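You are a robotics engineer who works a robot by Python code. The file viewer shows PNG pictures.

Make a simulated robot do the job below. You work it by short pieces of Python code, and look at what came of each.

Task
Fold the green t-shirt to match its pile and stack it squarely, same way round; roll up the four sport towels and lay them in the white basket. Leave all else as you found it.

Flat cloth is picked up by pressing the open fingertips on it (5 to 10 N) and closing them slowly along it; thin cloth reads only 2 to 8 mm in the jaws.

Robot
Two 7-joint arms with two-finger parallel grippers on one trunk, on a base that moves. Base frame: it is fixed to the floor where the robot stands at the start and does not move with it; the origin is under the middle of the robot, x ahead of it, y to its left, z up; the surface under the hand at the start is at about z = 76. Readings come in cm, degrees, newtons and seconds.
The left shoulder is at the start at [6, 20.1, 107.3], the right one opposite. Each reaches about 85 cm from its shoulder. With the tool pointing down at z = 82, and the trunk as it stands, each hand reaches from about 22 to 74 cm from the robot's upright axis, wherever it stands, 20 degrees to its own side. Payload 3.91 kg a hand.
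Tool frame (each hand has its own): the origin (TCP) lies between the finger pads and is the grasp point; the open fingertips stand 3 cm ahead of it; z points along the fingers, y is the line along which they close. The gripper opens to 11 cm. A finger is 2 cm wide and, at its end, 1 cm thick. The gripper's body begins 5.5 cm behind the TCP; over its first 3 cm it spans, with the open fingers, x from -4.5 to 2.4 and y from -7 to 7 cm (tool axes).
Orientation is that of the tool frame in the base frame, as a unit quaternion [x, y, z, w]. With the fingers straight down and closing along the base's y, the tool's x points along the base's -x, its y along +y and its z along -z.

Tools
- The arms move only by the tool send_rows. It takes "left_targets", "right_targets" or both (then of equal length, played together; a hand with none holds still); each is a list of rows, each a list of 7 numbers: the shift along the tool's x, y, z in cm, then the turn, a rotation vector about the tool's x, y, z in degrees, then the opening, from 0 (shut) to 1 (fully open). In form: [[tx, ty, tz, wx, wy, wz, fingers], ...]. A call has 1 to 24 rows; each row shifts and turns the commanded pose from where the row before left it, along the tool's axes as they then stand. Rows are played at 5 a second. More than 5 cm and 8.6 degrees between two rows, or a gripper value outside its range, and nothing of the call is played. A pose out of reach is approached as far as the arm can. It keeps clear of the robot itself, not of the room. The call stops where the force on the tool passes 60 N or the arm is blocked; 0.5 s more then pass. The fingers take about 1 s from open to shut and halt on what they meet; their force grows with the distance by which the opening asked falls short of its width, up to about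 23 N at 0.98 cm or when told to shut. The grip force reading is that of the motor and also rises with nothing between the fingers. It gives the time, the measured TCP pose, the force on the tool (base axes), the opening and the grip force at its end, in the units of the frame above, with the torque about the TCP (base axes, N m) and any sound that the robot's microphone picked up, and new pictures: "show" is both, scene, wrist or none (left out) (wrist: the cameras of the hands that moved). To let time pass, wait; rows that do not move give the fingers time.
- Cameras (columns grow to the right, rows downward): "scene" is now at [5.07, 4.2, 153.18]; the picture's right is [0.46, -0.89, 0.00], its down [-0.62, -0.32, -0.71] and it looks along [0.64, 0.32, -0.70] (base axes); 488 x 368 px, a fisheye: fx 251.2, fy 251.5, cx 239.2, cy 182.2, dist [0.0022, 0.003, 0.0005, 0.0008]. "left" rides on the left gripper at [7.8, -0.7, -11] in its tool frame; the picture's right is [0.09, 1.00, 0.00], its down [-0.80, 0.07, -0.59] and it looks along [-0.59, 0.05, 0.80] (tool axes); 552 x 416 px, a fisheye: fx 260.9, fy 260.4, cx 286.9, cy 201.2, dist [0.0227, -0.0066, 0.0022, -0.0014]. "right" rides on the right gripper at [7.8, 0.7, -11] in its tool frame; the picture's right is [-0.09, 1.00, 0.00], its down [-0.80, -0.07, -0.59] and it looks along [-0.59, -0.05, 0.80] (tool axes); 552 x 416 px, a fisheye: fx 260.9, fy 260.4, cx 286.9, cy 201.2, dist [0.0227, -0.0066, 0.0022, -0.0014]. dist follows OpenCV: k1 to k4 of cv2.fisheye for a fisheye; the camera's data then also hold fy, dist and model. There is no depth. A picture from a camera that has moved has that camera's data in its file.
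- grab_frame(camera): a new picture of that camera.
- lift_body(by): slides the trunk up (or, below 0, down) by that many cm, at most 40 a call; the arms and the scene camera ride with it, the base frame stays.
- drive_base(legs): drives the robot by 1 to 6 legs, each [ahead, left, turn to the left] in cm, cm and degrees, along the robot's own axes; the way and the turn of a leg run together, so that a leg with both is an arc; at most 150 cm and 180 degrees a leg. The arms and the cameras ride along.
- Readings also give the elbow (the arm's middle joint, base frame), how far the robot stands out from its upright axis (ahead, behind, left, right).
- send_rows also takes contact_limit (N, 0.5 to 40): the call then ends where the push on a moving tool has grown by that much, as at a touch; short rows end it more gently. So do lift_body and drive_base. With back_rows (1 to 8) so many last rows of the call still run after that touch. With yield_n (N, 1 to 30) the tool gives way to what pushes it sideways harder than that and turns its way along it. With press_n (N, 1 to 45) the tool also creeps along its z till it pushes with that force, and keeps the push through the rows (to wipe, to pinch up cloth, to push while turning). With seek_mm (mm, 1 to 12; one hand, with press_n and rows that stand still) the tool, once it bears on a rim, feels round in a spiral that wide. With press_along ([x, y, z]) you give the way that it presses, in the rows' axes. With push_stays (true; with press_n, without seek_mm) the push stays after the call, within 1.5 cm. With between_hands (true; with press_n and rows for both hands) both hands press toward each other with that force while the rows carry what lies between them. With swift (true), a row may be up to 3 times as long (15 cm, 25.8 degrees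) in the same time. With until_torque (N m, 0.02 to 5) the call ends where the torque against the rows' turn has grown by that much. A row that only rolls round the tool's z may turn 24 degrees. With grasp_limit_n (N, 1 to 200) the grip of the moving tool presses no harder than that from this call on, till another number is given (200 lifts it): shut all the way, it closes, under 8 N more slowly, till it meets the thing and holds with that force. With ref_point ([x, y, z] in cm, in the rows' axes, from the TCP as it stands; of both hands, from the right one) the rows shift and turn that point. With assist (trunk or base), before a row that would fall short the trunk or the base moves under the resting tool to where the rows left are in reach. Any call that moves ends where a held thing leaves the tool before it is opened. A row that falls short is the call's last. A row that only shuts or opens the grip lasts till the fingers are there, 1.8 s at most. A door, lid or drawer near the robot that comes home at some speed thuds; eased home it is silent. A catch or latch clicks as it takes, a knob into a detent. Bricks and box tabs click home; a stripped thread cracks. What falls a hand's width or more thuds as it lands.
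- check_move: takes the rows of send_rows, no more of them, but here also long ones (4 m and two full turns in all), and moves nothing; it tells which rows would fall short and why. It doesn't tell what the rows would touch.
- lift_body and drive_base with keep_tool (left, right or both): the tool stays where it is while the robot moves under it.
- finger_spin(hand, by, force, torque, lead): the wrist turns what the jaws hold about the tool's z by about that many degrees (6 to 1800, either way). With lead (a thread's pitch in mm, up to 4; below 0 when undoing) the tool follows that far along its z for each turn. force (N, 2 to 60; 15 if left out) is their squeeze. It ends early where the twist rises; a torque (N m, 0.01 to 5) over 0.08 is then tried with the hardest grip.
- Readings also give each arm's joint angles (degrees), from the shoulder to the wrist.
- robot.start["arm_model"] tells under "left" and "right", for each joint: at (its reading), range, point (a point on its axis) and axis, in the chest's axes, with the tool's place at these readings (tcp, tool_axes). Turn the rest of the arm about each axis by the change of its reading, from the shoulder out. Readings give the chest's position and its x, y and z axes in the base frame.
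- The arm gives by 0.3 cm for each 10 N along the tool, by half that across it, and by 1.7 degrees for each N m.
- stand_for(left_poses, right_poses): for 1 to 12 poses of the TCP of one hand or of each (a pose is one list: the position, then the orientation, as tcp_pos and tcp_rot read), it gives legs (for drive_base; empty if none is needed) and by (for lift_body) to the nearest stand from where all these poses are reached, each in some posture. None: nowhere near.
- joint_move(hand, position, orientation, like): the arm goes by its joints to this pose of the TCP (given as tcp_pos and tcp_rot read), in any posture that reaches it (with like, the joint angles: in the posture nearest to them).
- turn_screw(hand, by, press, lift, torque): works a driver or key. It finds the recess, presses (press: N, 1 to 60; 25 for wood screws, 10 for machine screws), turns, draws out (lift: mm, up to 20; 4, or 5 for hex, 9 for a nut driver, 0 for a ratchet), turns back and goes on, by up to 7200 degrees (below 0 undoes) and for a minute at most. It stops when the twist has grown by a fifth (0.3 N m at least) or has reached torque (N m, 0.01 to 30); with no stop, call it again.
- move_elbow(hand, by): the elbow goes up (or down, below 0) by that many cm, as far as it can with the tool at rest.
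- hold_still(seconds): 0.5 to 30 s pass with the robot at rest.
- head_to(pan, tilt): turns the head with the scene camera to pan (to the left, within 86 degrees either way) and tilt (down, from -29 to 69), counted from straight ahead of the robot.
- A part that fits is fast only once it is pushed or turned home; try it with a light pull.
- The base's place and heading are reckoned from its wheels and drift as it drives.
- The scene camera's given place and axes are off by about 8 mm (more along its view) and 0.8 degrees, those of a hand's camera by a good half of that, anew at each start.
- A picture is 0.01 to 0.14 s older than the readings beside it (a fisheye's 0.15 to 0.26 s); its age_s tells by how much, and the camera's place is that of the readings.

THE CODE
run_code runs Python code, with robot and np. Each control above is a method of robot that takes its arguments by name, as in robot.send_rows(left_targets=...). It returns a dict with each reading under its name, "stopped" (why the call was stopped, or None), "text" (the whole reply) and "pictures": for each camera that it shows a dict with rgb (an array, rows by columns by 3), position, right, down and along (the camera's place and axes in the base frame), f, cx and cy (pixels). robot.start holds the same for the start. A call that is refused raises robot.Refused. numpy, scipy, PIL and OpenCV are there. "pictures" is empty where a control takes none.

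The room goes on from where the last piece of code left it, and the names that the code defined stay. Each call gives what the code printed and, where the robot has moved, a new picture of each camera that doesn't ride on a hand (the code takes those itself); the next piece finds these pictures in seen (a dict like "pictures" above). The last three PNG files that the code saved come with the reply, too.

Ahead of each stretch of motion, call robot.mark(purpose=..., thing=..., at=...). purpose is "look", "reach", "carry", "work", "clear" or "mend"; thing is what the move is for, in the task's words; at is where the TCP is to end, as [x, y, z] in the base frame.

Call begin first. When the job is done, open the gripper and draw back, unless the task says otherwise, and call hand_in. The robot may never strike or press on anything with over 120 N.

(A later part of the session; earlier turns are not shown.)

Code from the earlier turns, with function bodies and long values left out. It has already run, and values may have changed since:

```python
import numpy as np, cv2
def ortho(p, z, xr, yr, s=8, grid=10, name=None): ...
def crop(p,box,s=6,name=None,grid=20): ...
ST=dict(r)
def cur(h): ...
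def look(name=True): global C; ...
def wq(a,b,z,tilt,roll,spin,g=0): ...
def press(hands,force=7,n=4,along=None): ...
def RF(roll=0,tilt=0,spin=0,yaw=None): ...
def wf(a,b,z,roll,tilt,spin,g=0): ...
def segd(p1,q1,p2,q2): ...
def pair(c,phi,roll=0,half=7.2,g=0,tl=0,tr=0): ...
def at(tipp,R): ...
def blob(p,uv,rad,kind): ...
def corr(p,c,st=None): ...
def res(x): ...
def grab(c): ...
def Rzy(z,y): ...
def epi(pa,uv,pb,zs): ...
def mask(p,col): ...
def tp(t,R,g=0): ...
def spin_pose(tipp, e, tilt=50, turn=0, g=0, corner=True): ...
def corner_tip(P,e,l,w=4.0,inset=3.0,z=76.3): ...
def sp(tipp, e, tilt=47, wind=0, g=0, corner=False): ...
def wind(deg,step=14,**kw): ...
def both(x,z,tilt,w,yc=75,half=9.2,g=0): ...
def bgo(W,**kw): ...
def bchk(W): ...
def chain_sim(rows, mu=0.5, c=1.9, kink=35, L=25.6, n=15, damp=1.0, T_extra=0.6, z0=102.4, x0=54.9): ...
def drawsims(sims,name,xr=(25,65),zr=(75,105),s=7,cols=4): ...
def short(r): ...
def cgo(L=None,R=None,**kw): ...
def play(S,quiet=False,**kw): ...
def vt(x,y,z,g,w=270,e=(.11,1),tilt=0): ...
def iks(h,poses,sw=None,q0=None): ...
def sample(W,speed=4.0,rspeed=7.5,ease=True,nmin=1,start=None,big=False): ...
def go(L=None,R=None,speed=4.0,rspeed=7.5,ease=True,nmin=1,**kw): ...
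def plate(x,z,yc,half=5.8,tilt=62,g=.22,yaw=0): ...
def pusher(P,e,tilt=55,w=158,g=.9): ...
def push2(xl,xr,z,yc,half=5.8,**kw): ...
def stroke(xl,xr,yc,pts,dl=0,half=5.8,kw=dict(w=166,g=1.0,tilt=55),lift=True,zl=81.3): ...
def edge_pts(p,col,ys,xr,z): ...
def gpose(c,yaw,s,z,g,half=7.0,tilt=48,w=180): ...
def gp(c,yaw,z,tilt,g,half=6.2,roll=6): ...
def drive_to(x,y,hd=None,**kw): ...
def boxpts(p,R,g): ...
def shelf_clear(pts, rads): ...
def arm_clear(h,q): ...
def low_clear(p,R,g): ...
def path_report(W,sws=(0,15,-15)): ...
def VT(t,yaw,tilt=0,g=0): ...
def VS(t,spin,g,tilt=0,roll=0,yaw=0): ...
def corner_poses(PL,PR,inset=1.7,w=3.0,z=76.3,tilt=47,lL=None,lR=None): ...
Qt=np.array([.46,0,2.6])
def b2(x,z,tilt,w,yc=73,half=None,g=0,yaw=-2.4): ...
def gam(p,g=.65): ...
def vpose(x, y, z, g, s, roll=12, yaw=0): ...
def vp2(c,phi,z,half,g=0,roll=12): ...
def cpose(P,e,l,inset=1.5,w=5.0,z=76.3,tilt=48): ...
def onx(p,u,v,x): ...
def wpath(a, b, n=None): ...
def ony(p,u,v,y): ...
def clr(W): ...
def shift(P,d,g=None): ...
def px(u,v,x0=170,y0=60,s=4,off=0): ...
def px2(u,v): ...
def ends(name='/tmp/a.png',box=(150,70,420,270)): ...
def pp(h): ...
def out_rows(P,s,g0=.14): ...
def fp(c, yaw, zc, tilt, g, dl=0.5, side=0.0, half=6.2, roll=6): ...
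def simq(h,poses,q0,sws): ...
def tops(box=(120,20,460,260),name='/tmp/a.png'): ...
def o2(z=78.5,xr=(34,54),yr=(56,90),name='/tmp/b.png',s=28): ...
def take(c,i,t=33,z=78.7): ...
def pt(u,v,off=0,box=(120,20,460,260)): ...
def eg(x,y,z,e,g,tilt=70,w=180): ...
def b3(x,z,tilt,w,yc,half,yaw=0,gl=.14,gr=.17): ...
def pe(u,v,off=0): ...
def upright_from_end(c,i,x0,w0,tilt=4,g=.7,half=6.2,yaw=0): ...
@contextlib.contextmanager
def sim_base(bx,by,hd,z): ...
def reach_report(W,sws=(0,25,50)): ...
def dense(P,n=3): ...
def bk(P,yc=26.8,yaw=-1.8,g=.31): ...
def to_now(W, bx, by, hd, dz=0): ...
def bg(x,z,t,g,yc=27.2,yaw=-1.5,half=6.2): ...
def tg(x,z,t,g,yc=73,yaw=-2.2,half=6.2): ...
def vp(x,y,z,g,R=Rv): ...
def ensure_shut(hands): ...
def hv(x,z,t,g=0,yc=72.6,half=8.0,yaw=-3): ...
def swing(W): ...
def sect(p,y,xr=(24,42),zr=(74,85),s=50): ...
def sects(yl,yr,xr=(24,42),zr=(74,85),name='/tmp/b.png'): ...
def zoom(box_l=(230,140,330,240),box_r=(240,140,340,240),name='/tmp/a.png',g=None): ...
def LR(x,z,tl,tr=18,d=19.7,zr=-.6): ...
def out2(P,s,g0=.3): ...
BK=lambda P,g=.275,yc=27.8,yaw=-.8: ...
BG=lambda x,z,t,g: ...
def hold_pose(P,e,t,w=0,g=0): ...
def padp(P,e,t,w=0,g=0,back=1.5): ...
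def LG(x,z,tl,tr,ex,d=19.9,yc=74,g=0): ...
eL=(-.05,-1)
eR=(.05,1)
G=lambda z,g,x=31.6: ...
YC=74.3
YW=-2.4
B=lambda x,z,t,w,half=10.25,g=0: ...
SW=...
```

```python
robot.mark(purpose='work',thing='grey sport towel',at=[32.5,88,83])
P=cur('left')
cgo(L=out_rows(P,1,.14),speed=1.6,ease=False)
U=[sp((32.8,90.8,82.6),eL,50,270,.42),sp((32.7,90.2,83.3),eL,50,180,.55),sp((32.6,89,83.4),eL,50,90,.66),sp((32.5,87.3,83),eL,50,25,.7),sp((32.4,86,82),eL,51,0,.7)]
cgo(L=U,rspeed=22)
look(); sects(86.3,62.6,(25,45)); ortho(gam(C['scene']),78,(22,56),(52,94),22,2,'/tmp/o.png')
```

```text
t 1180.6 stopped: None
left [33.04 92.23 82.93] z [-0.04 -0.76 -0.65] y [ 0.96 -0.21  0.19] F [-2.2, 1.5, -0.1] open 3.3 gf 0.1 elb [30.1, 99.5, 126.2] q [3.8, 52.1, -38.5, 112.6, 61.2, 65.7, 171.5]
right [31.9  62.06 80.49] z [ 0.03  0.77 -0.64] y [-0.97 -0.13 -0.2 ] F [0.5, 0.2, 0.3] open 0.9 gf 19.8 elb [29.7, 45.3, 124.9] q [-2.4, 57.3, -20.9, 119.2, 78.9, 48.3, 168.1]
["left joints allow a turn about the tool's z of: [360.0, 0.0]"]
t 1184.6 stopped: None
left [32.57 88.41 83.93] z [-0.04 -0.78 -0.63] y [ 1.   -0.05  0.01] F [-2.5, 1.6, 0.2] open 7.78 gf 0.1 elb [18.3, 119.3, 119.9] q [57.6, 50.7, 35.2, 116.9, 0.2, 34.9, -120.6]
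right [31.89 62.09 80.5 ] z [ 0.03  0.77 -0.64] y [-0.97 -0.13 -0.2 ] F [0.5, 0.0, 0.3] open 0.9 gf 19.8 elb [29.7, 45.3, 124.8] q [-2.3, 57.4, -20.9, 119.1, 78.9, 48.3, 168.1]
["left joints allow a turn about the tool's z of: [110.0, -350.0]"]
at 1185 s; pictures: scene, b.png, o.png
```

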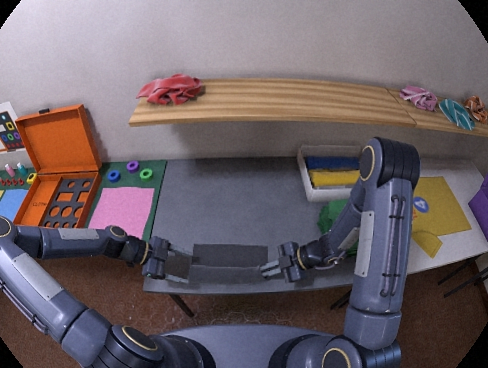

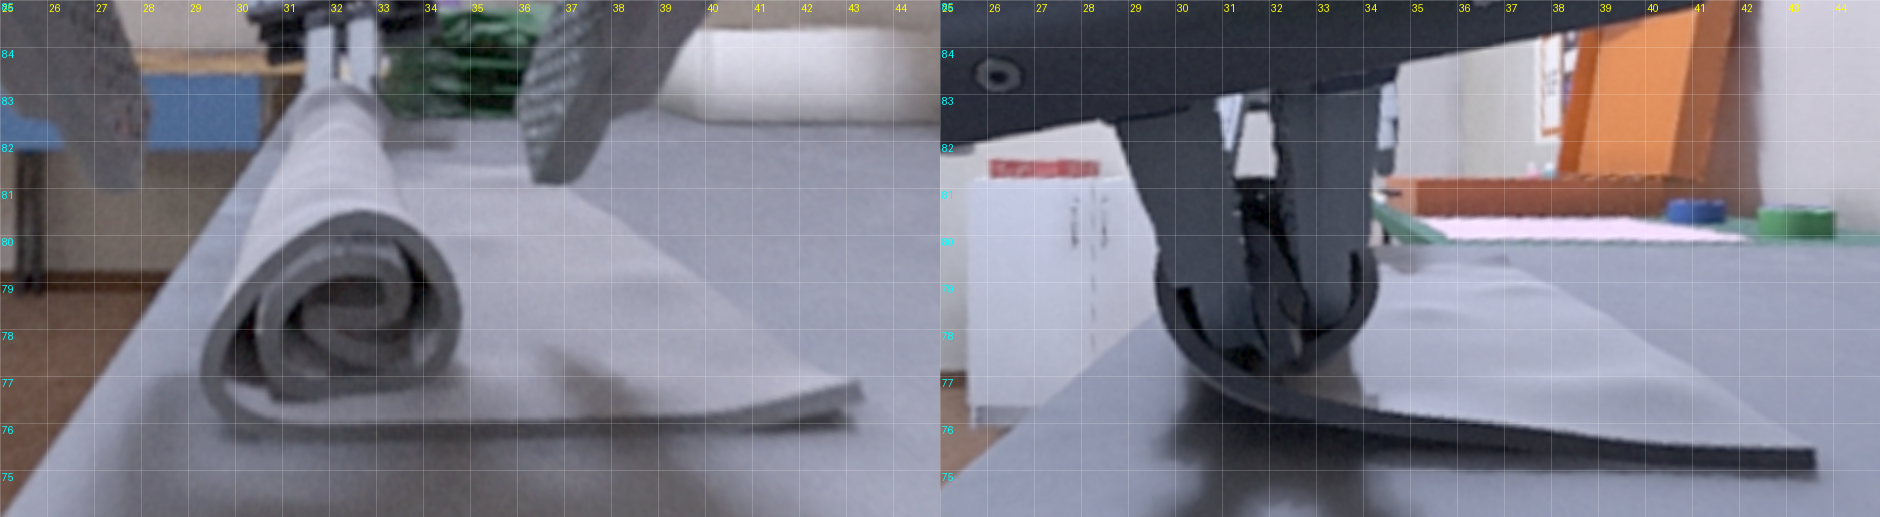

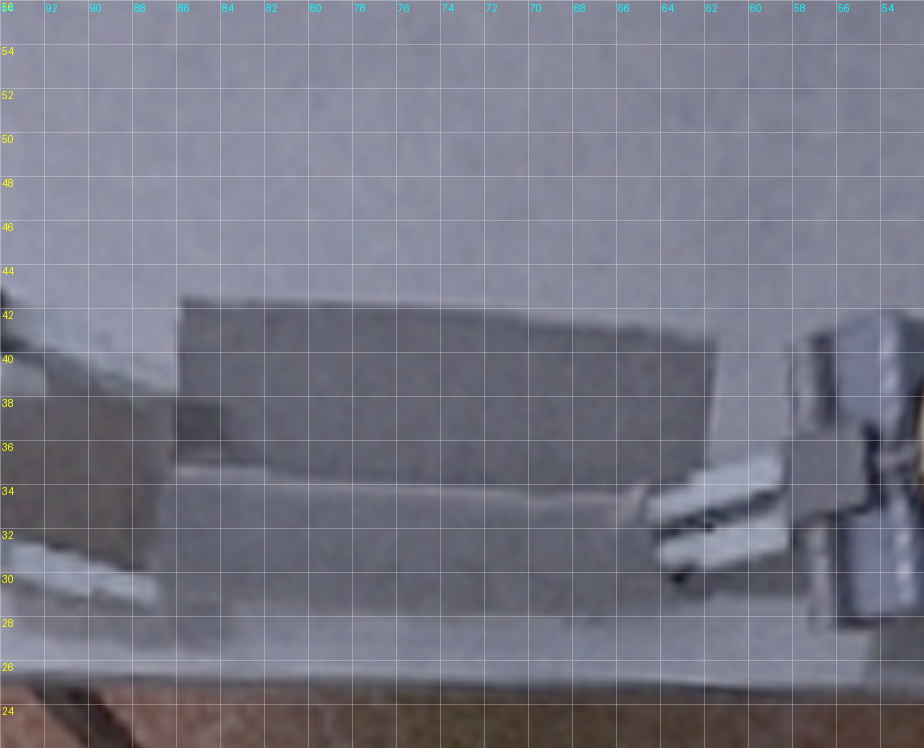

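```python
E0=lambda x,y,z,e,g,t=53: sp((x,y,z),e,t,0,g)
print(boxpts(*E0(32,84.2,78,eL,.6))[:,2].min())
cgo(L=[E0(32.15,85.1,80.3,eL,.64),E0(32.1,84.2,78.0,eL,.62)],speed=1.7)
play({'left':[E0(32.1+dx,84.2,z,eL,g) for g,z,dx in ((.5,78.05,.05),(.38,78.2,.1),(.27,78.4,.15),(.17,78.6,.2),(.15,78.65,.2),(.15,78.65,.2))]})
robot.mark(purpose='work',thing='grey sport towel',at=[31.5,60,83])
P=cur('right')
cgo(R=out_rows(P,-1,.14),speed=1.6,ease=False)
U=[sp((31.8,57.8,82.6),eR,50,270,.42),sp((31.7,58.4,83.3),eR,50,180,.55),sp((31.6,59.6,83.4),eR,50,90,.66),sp((31.4,61.3,83),eR,50,25,.68),sp((31.3,62.6,82),eR,51,0,.68)]
cgo(R=U,rspeed=22)
look(); sects(86.3,62.2,(25,45)); ortho(gam(C['scene']),78,(22,56),(52,94),22,2,'/tmp/o.png')
```

```text
76.99583452433745
t 1185.9 stopped: None
left [32.13 86.56 79.73] z [-0.04 -0.8  -0.6 ] y [ 1.   -0.05 -0.  ] F [-2.7, 1.9, 0.1] open 6.85 gf 0.0 elb [20.3, 119.9, 115.1] q [56.7, 59.5, 32.5, 114.7, -1.8, 30.7, -122.3]
right [31.89 62.09 80.5 ] z [ 0.03  0.77 -0.64] y [-0.97 -0.13 -0.2 ] F [0.5, 0.2, 0.4] open 0.9 gf 19.8 elb [29.7, 45.3, 124.8] q [-2.3, 57.4, -20.9, 119.1, 78.9, 48.3, 168.1]
["left joints allow a turn about the tool's z of: [100.0, -350.0]"]
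t 1187.6 stopped: None
left [32.48 86.62 80.49] z [-0.04 -0.8  -0.61] y [ 1.   -0.05 -0.  ] F [-2.2, 1.7, 0.5] open 1.82 gf 3.4 elb [20.2, 119.7, 115.9] q [56.3, 58.2, 33.1, 114.9, -1.5, 31.1, -121.6]
right [31.89 62.08 80.5 ] z [ 0.03  0.77 -0.64] y [-0.97 -0.13 -0.2 ] F [0.5, 0.1, 0.3] open 0.9 gf 19.7 elb [29.8, 45.3, 124.8] q [-2.3, 57.4, -20.9, 119.1, 78.9, 48.3, 168.1]
["left joints allow a turn about the tool's z of: [100.0, -350.0]"]
t 1188.8 stopped: None
left [32.47 86.6  80.48] z [-0.04 -0.8  -0.61] y [ 1.   -0.05 -0.  ] F [-2.2, 1.4, 0.0] open 1.82 gf 2.6 elb [20.2, 119.7, 115.9] q [56.3, 58.2, 33.1, 114.9, -1.5, 31.1, -121.6]
right [31.62 56.44 82.9 ] z [ 0.03  0.77 -0.64] y [-0.97 -0.13 -0.19] F [0.6, 0.0, 0.2] open 3.3 gf 0.0 elb [27.6, 43.1, 127.1] q [0.5, 51.4, -27.6, 118.6, 68.0, 54.5, 172.8]
["right joints allow a turn about the tool's z of: [0.0, -360.0]"]
t 1193.3 stopped: None
left [32.47 86.57 80.49] z [-0.04 -0.8  -0.61] y [ 1.   -0.05 -0.  ] F [-2.3, 1.5, 0.1] open 1.82 gf 3.2 elb [20.2, 119.7, 115.8] q [56.3, 58.2, 33.1, 114.9, -1.5, 31.1, -121.6]
right [31.22 60.32 83.95] z [ 0.04  0.78 -0.63] y [-1.    0.05 -0.  ] F [0.4, 0.0, 0.4] open 7.46 gf 0.1 elb [18.4, 24.1, 117.4] q [50.3, 56.4, 38.6, 122.5, -7.7, 20.8, -105.2]
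["right joints allow a turn about the tool's z of: [340.0, -120.0]"]
at 1193 s; pictures: scene, b.png, o.png
```

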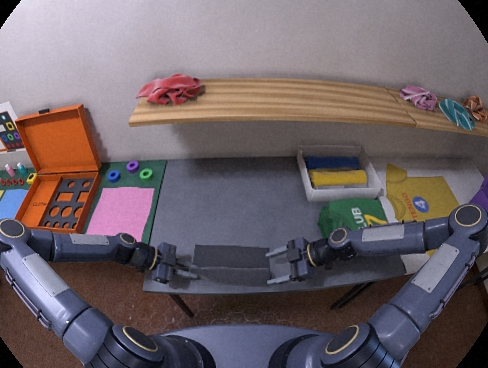

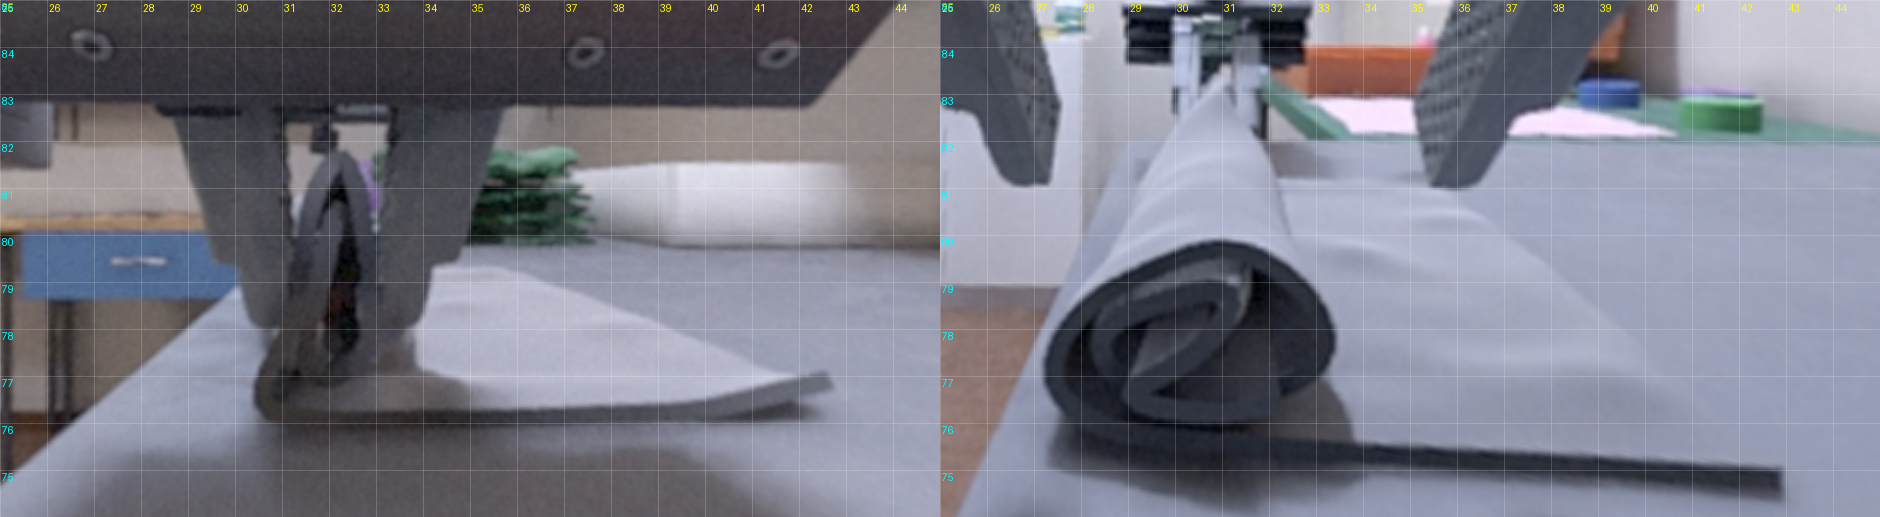

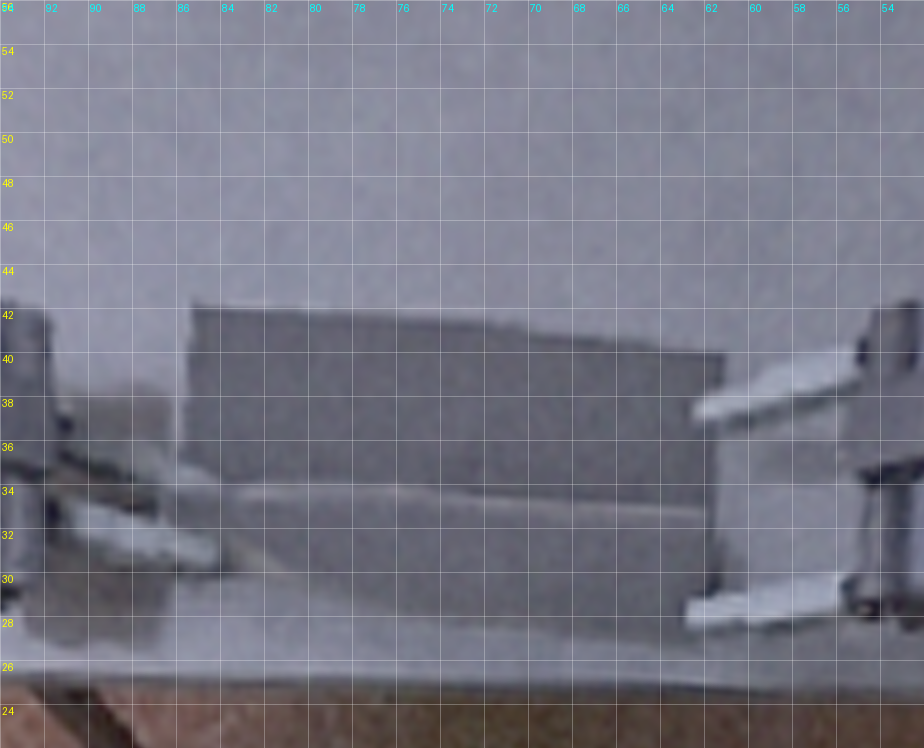

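```python
cgo(R=[E0(30.6,63.4,80.4,eR,.66),E0(30.35,64.3,78.0,eR,.65)],speed=1.7)
play({'right':[E0(30.35+dx,64.3,z,eR,g) for g,z,dx in ((.53,78.05,.1),(.4,78.2,.2),(.28,78.4,.3),(.17,78.6,.4),(.15,78.65,.45),(.15,78.65,.45))]})
q=[cur(h)[0]+cur(h)[1].apply(Qt) for h in ('left','right')]; print(q)
cx=(q[0][0]+q[1][0])/2; yc=(q[0][1]+q[1][1])/2; half=np.linalg.norm(q[0]-q[1])/2; print(cx,yc,half)
robot.mark(purpose='work',thing='grey sport towel',at=[42,86,81])
W=[b3(cx+.0435*w,z,t,w,yc,hf,-3.8,.145,.145) for z,t,w,hf in ((79.2,55,40,half),(79.6,56,80,half-.1),(79.7,57,120,half-.2))]
clr(W); bgo(W,rspeed=8)
look(); tops((100,20,460,290)); ortho(gam(C['scene']),78,(22,56),(52,94),22,2,'/tmp/o.png')
```

```text
t 1194.5 stopped: None
left [32.48 86.57 80.49] z [-0.04 -0.8  -0.61] y [ 1.   -0.05 -0.  ] F [-2.3, 1.5, 0.0] open 1.82 gf 2.4 elb [20.2, 119.71, 115.9] q [56.3, 58.2, 33.1, 114.9, -1.5, 31.1, -121.6]
right [30.2  61.89 79.74] z [ 0.04  0.8  -0.6 ] y [-1.    0.05 -0.  ] F [0.5, 0.1, 0.4] open 7.17 gf 0.0 elb [19.9, 23.7, 112.4] q [50.6, 65.4, 35.0, 121.0, -10.9, 15.9, -108.2]
["right joints allow a turn about the tool's z of: [350.0, -120.0]"]
t 1196.1 stopped: None
left [32.47 86.57 80.49] z [-0.04 -0.8  -0.61] y [ 1.   -0.05 -0.  ] F [-2.3, 1.2, 0.1] open 1.82 gf 3.1 elb [20.2, 119.7, 115.8] q [56.3, 58.2, 33.1, 114.9, -1.5, 31.1, -121.6]
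right [30.65 61.97 80.56] z [ 0.04  0.8  -0.6 ] y [-1.    0.06  0.  ] F [0.0, 0.5, 0.9] open 1.95 gf 6.2 elb [20.0, 23.8, 113.1] q [50.1, 64.2, 35.9, 121.0, -10.1, 16.5, -107.1]
["right joints allow a turn about the tool's z of: [350.0, -120.0]"]
[array([32.38, 84.78, 78.55]), array([30.75, 63.76, 78.63])]
31.56318565369828 74.27219750634698 10.54002929523586
[78.3, 78.3] [32.8, 33.3]
[78.1, 78.1] [29.7, 30.2]
[76.9, 76.9] [28.2, 28.7]
t 1198.6 stopped: stopped in row 11 (right hand): the held thing left the tool; the commanded pose is now the measured one
left [36.15 86.73 81.15] z [-0.06 -0.83 -0.56] y [ 0.27  0.52 -0.81] F [-3.0, -0.7, -0.2] open 1.73 gf 2.9 elb [25.0, 114.61, 119.3] q [40.7, 54.9, 16.7, 106.7, 25.6, 42.0, -65.8]
right [34.63 61.71 81.1 ] z [ 0.05  0.83 -0.56] y [-0.19  0.56  0.81] F [0.5, 2.6, 0.1] open 1.7 gf 2.8 elb [23.3, 27.5, 116.6] q [39.2, 60.4, 25.7, 113.4, 26.4, 25.5, -60.8]
["left joints allow a turn about the tool's z of: [180.0, -270.0]", "right joints allow a turn about the tool's z of: [270.0, -190.0]", 'stopped in row 11 (right hand): the held thing left the tool; the commanded pose is now the measured one']
at 1199 s; pictures: scene, a.png, o.png
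```

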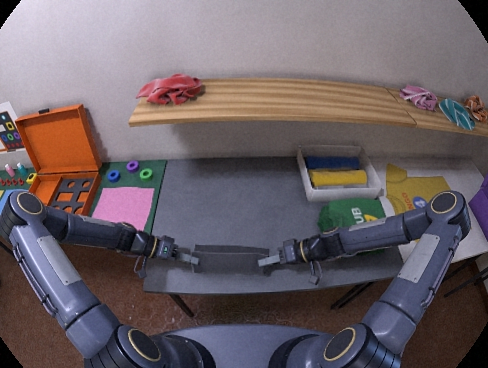

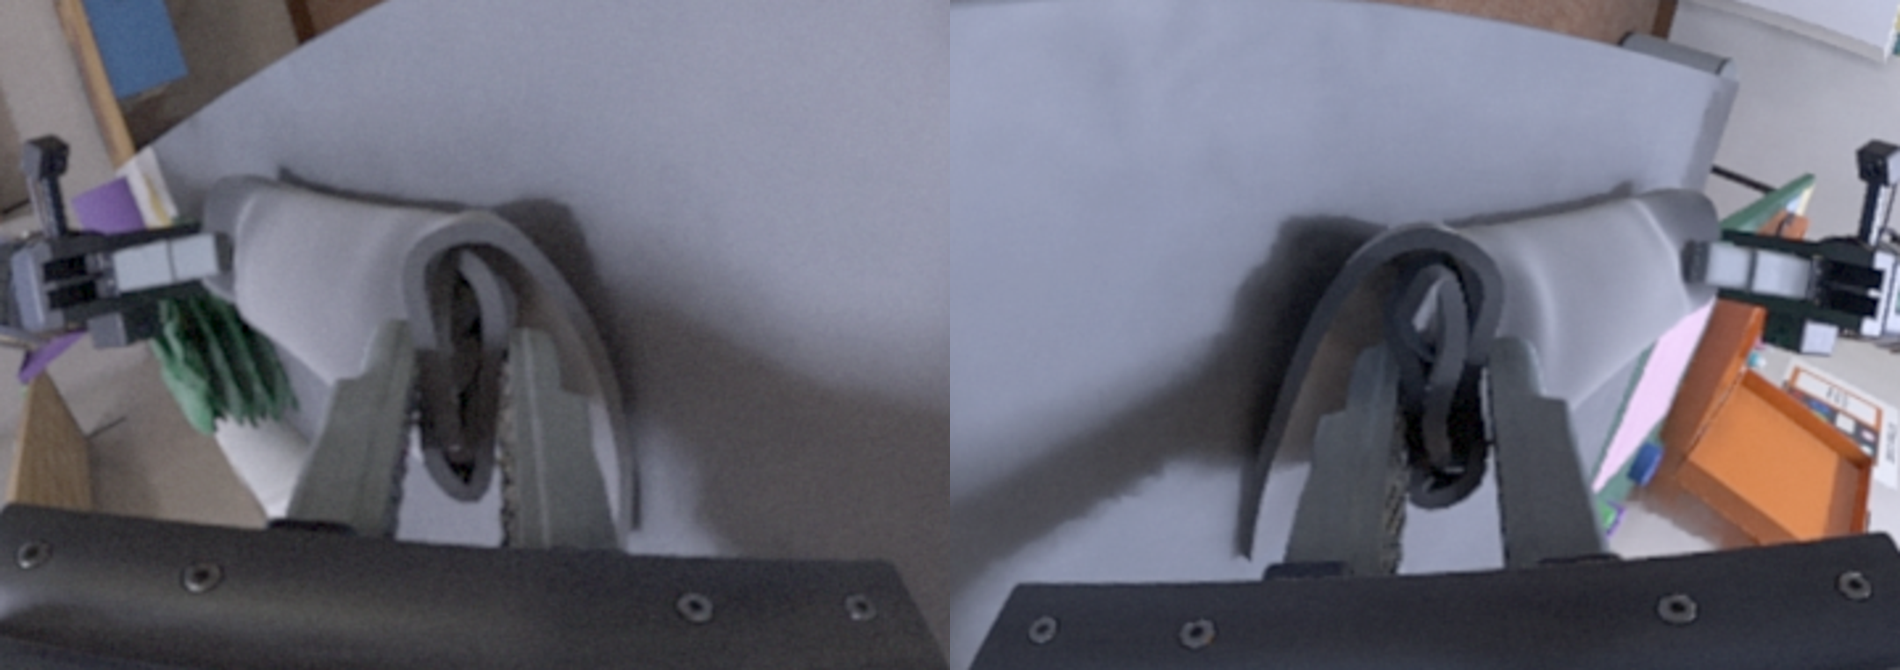

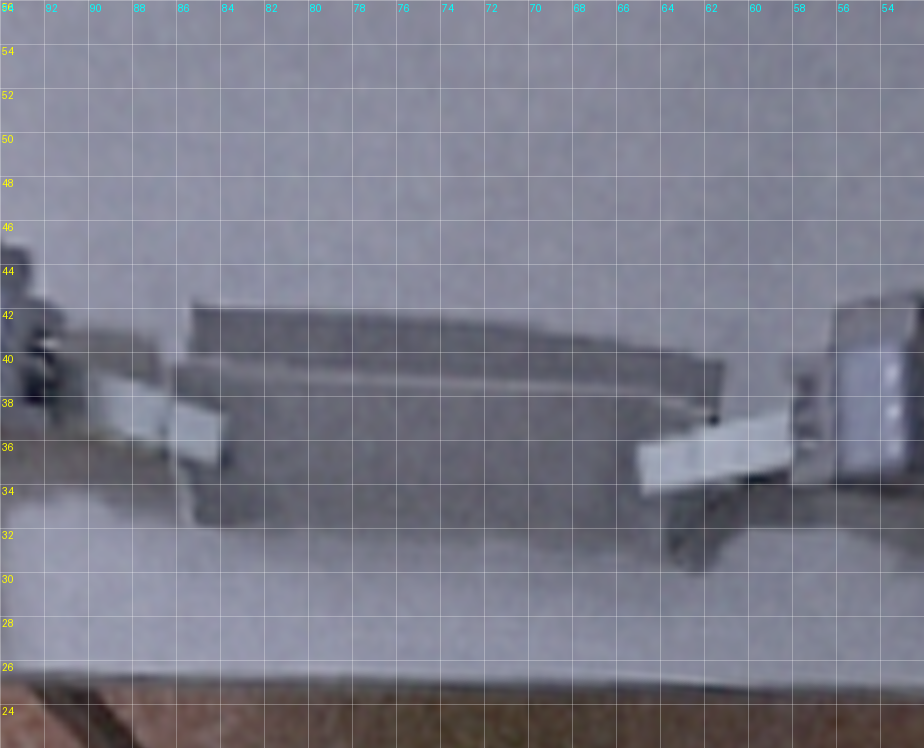

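```python
W=[b3(x,z,t,w,yc,hf,-3.8,.125,.125) for x,z,t,w,hf in ((36.3,79.8,56,100,10.4),(37.9,80.0,57,135,10.3),(39.5,80.1,57,170,10.2),(41.1,79.9,56,205,10.2))]
clr(W); print([low_clear(*w[1]) for w in W])
bgo(W,rspeed=8)
look(); tops((100,20,460,290)); ortho(gam(C['scene']),78,(22,56),(52,94),22,2,'/tmp/o.png')
```

```text
[77.9, 77.9] [27.9, 28.3]
[77.3, 77.3] [28.3, 28.8]
[79.4, 79.4] [25.3, 25.9]
[78.3, 78.3] [21.3, 21.8]
[(99, 99, np.float64(41.5)), (99, 99, np.float64(45.3)), (99, 99, np.float64(46.0)), (99, 99, np.float64(47.1))]
t 1202.5 stopped: None
left [41.72 86.81 80.95] z [-0.05 -0.83 -0.56] y [-0.92 -0.18  0.35] F [-2.8, 0.8, 0.0] open 1.6 gf 3.5 elb [31.0, 104.6, 121.5] q [16.6, 57.5, -10.9, 95.5, 50.5, 58.5, 50.5]
right [40.08 61.74 81.02] z [ 0.05  0.83 -0.56] y [ 0.89 -0.29 -0.35] F [0.5, 1.1, 0.0] open 1.54 gf 3.1 elb [29.1, 38.1, 121.5] q [13.5, 58.7, -1.8, 102.8, 57.9, 44.7, 49.7]
["left joints allow a turn about the tool's z of: [300.0, -130.0]", "right joints allow a turn about the tool's z of: [130.0, -310.0]"]
at 1203 s; pictures: scene, a.png, o.png
```

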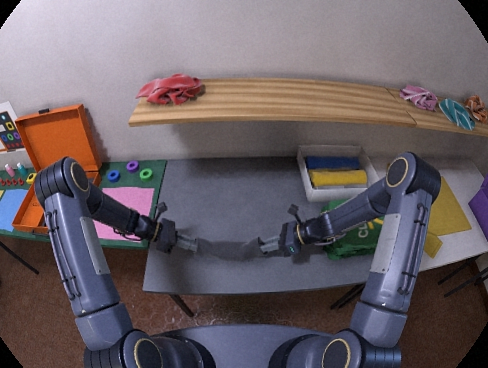

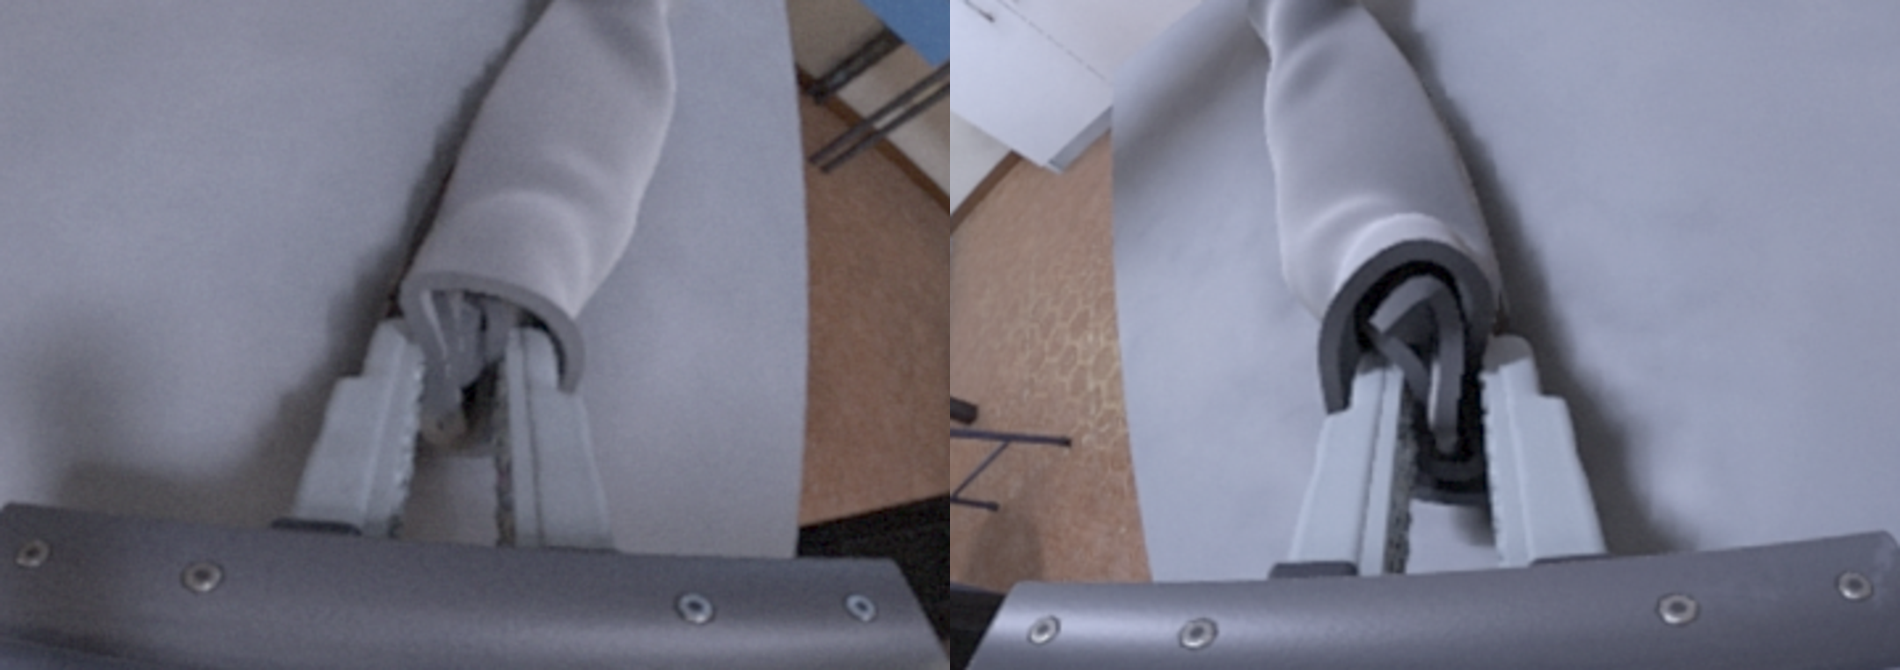

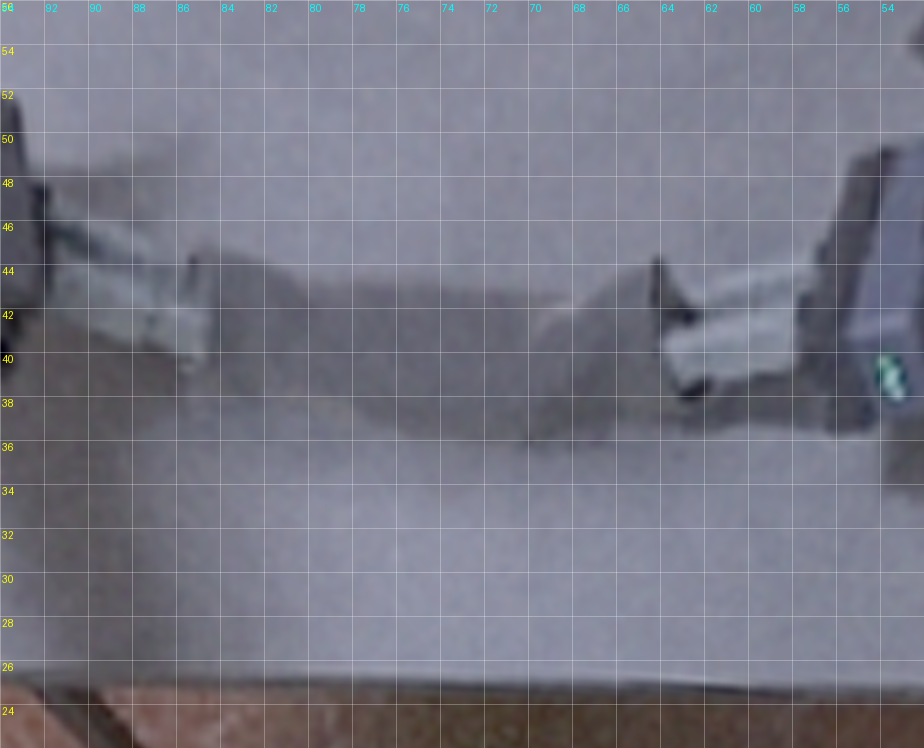

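```python
bgo([b3(42.2,79.5,54,232,yc,10.3,-3.8,.125,.125)],rspeed=8)
robot.mark(purpose='reach',thing='grey sport towel',at=[41.5,81,86])
P=cur('left'); cgo(L=out2(P,1,.28),speed=1.6,ease=False)
look(); tops((100,20,460,290)); ortho(gam(C['scene']),78,(22,56),(52,94),22,2,'/tmp/o.png'); sects(86.3,62.2,(32,52))
```

```text
t 1204.8 stopped: None
left [42.74 86.88 80.83] z [-0.06 -0.8  -0.59] y [-0.65 -0.42  0.64] F [-2.8, 0.6, -0.3] open 1.6 gf 3.8 elb [31.8, 102.2, 121.9] q [11.6, 58.4, -16.5, 93.8, 53.3, 60.3, 77.7]
right [41.03 61.79 80.76] z [ 0.05  0.81 -0.59] y [ 0.58 -0.5  -0.64] F [0.3, 1.3, 0.0] open 1.54 gf 3.4 elb [29.8, 40.5, 122.2] q [8.3, 59.1, -7.1, 101.3, 61.4, 46.4, 77.0]
["left joints allow a turn about the tool's z of: [330.0, -100.0]", "right joints allow a turn about the tool's z of: [100.0, -340.0]"]
t 1206.4 stopped: None
left [42.69 92.72 83.24] z [-0.06 -0.8  -0.59] y [-0.64 -0.42  0.64] F [-2.4, 1.5, -0.3] open 4.19 gf 0.1 elb [30.2, 104.3, 123.3] q [15.3, 54.4, -19.8, 91.0, 48.4, 67.9, 79.0]
right [41.02 61.77 80.77] z [ 0.05  0.81 -0.59] y [ 0.58 -0.51 -0.64] F [0.3, 0.4, 0.2] open 1.54 gf 2.8 elb [29.8, 40.5, 122.2] q [8.3, 59.0, -7.2, 101.4, 61.4, 46.4, 76.9]
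["left joints allow a turn about the tool's z of: [330.0, -100.0]"]
at 1206 s; pictures: scene, a.png, o.png, b.png
```

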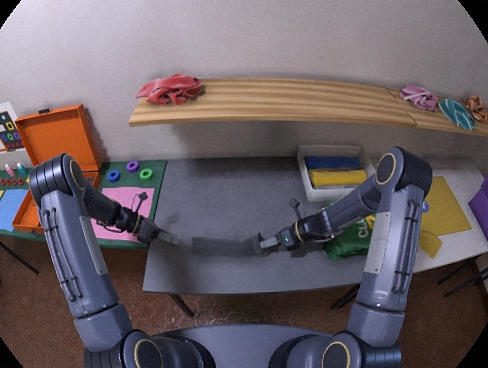

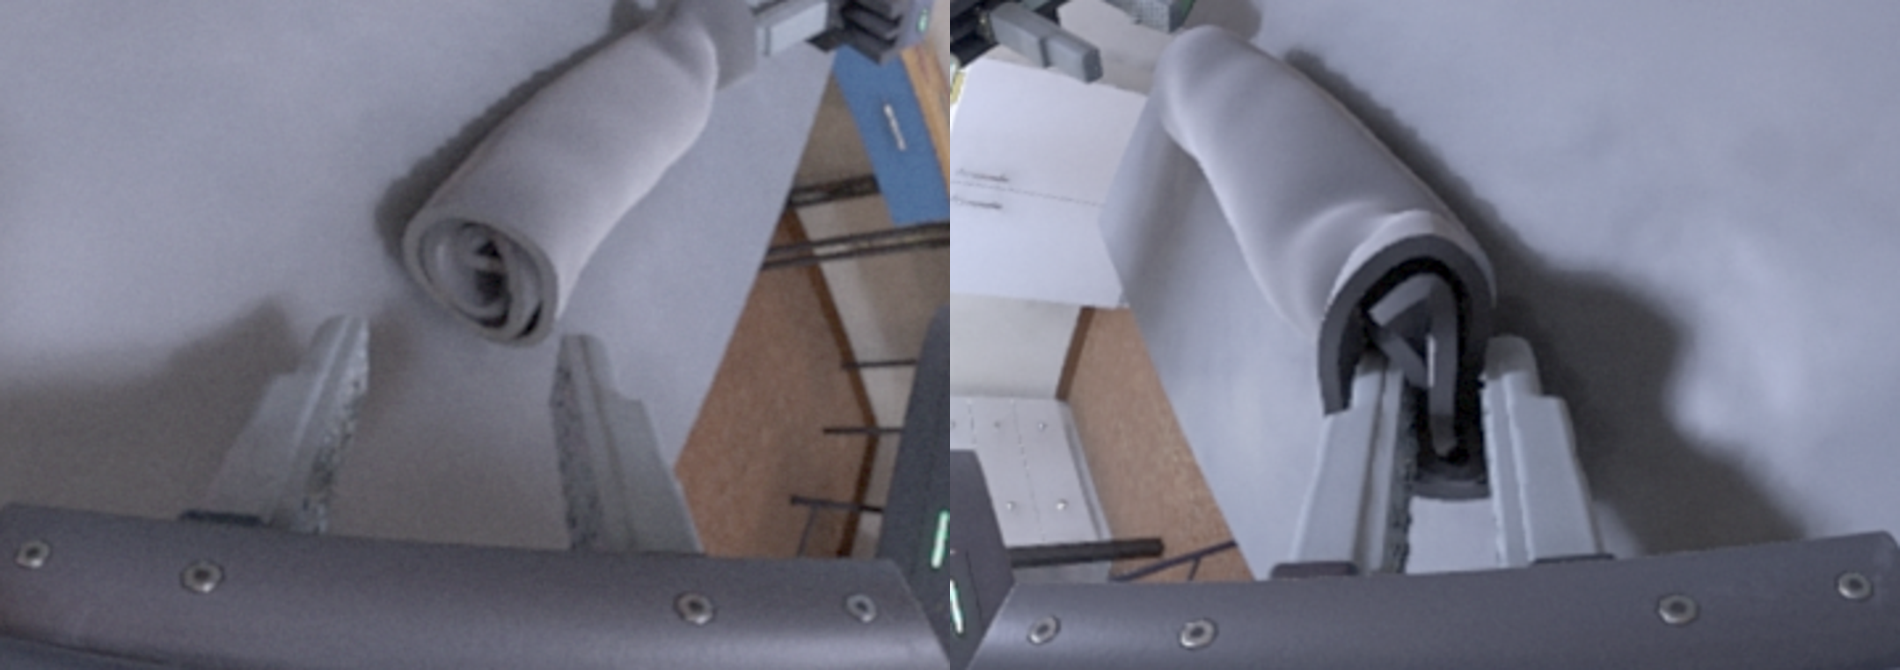

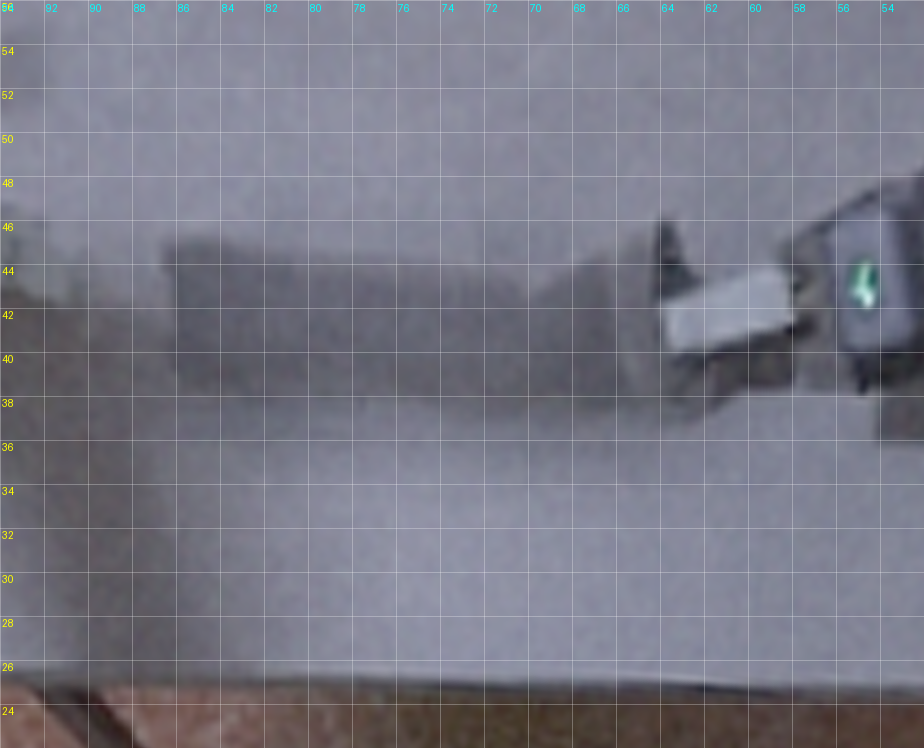

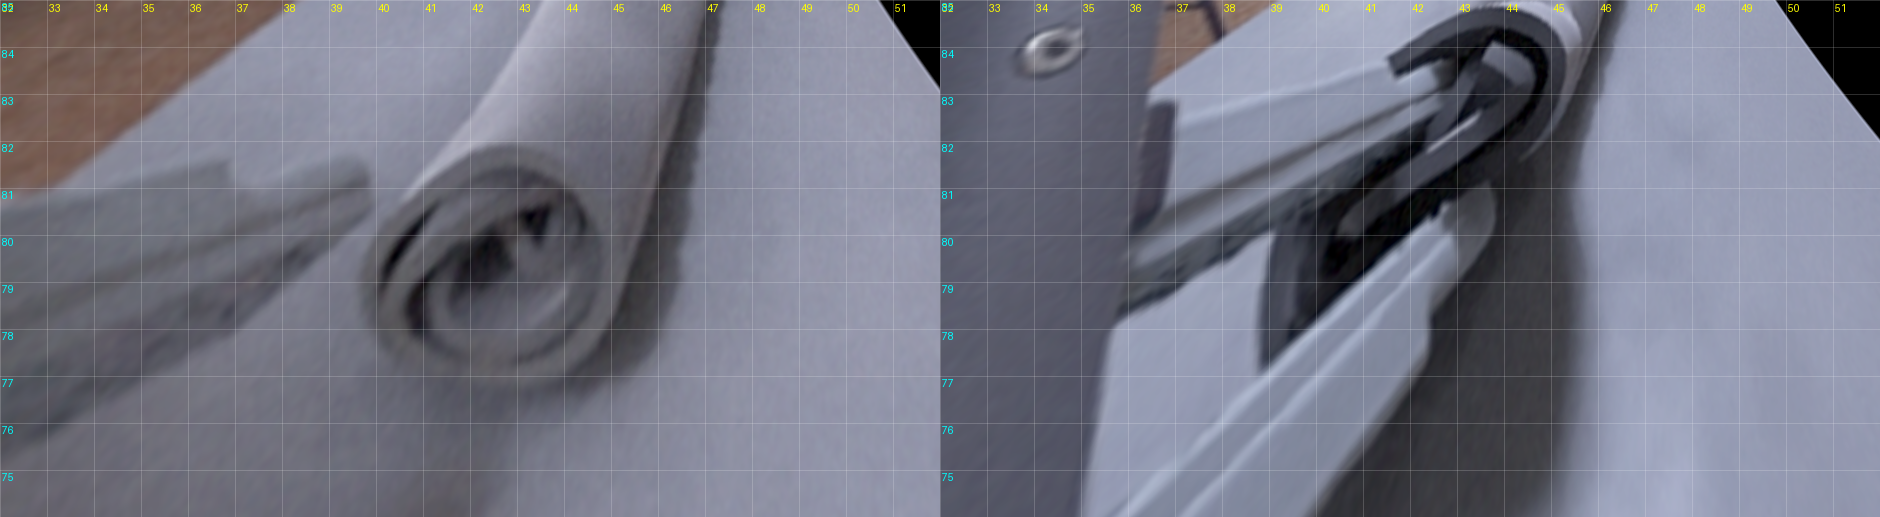

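```python
c=np.array([41.2,74.3])
cgo(L=upright_from_end(c,0,41.9,232,g=.72,yaw=-3),rspeed=20)
look(); ortho(gam(C['left']),78.7,(32,52),(66,92),35,2,'/tmp/b.png')
```

```text
t 1209.8 stopped: None
left [40.93 80.78 86.9 ] z [ 0.07 -0.11 -0.99] y [ 1.   -0.06  0.07] F [0.1, 0.4, -0.3] open 7.9 gf 0.1 elb [25.2, 94.5, 132.7] q [-13.7, 42.0, -3.9, 110.2, -25.1, 28.7, -58.9]
right [40.99 61.73 80.81] z [ 0.05  0.81 -0.59] y [ 0.58 -0.51 -0.64] F [0.3, 0.4, 0.3] open 1.54 gf 3.0 elb [29.8, 40.5, 122.2] q [8.3, 59.0, -7.2, 101.4, 61.4, 46.4, 77.0]
["left joints allow a turn about the tool's z of: [140.0, -310.0]"]
at 1210 s; pictures: scene, b.png
```

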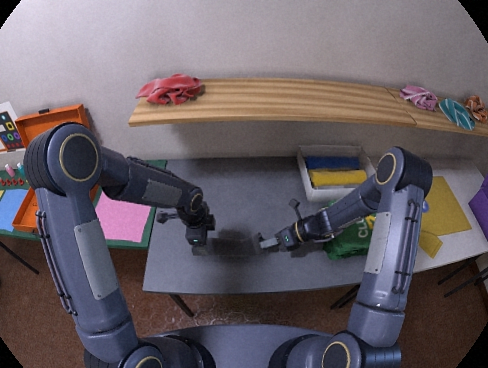

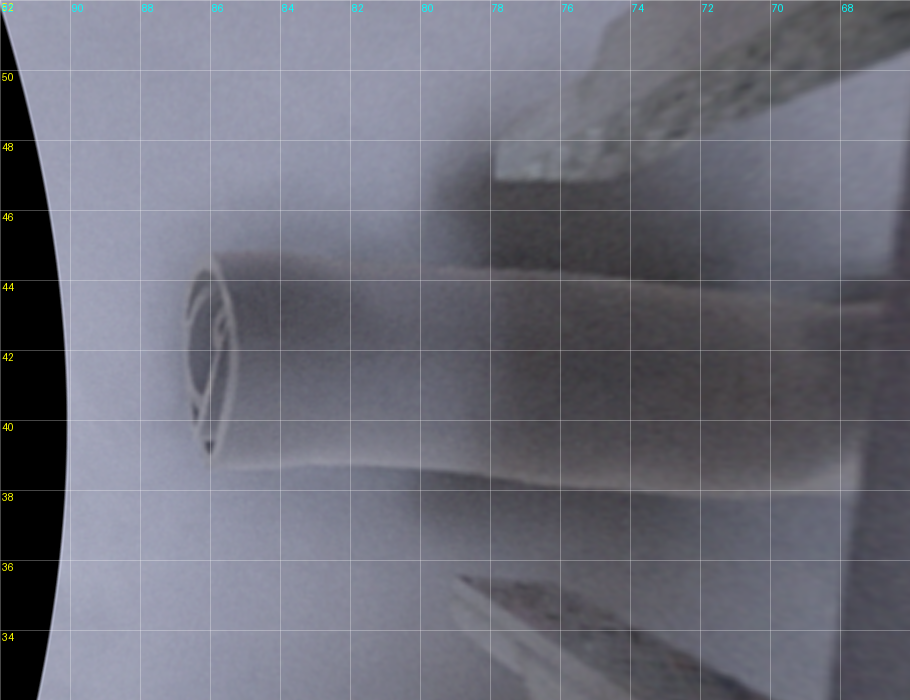

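```python
c=np.array([41.2,73.7]); yw=-3
cgo(L=[fp(c,yw,78.7,4,.68,dl=-2.5)[0],fp(c,yw,78.7,4,.66,dl=1.6)[0]],speed=2.5)
play({'left':[fp(c,yw,78.7,4,g,dl=1.6)[0] for g in (.55,.44,.35,.28,.28)]})
robot.mark(purpose='reach',thing='grey sport towel',at=[40.8,67,86])
P=cur('right'); cgo(R=out2(P,-1,.28),speed=1.6,ease=False)
cgo(R=upright_from_end(c,1,40.6,232,g=.72,yaw=yw),rspeed=20)
look(); ends('/tmp/a.png',(100,20,460,290)); o2(78.7,(32,52),(56,90))
```

```text
t 1211.1 stopped: None
left [41.41 80.15 80.04] z [ 0.06 -0.11 -0.99] y [ 1.   -0.05  0.07] F [0.2, 0.5, -0.4] open 7.3 gf 0.0 elb [29.5, 91.9, 128.4] q [-13.2, 53.3, -6.8, 107.4, -27.2, 19.8, -56.5]
right [40.99 61.69 80.81] z [ 0.05  0.81 -0.59] y [ 0.58 -0.51 -0.64] F [0.3, 0.4, 0.3] open 1.54 gf 3.1 elb [29.8, 40.5, 122.2] q [8.3, 58.9, -7.2, 101.5, 61.4, 46.4, 76.9]
["left joints allow a turn about the tool's z of: [150.0, -310.0]"]
t 1213.0 stopped: None
left [41.47 80.25 80.16] z [ 0.07 -0.11 -0.99] y [ 1.   -0.06  0.08] F [0.7, 0.3, 0.9] open 3.2 gf 2.2 elb [29.5, 92.0, 128.5] q [-13.2, 53.0, -6.9, 107.7, -27.5, 19.4, -56.8]
right [40.99 61.7  80.8 ] z [ 0.05  0.81 -0.59] y [ 0.58 -0.5  -0.64] F [0.3, 0.6, 0.2] open 1.54 gf 2.9 elb [29.8, 40.5, 122.2] q [8.3, 59.0, -7.2, 101.4, 61.4, 46.4, 76.9]
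["left joints allow a turn about the tool's z of: [150.0, -310.0]"]
t 1214.4 stopped: None
left [41.43 80.22 80.2 ] z [ 0.07 -0.11 -0.99] y [ 1.   -0.06  0.08] F [0.2, 0.8, 0.4] open 3.17 gf 1.8 elb [29.4, 92.0, 128.5] q [-13.1, 52.9, -6.7, 107.7, -27.5, 19.6, -56.9]
right [40.93 55.83 83.21] z [ 0.06  0.81 -0.59] y [ 0.58 -0.5  -0.64] F [0.5, 0.4, 0.1] open 4.22 gf 0.0 elb [27.7, 38.5, 124.2] q [11.6, 53.6, -11.5, 100.5, 55.3, 54.0, 79.2]
["right joints allow a turn about the tool's z of: [100.0, -340.0]"]
t 1218.3 stopped: None
left [41.43 80.32 80.16] z [ 0.07 -0.11 -0.99] y [ 1.   -0.06  0.07] F [0.1, 0.5, 0.8] open 3.17 gf 1.3 elb [29.5, 92.0, 128.5] q [-13.0, 53.0, -6.7, 107.6, -27.5, 19.5, -56.9]
right [40.32 67.29 86.9 ] z [ 0.07  0.1  -0.99] y [-1.    0.05 -0.07] F [0.5, 0.3, 0.8] open 8.0 gf 0.2 elb [24.8, 51.7, 131.8] q [-22.1, 47.9, -1.0, 105.1, -27.4, 31.4, -45.0]
["right joints allow a turn about the tool's z of: [290.0, -150.0]"]
at 1218 s; pictures: scene, a.png, b.png
```

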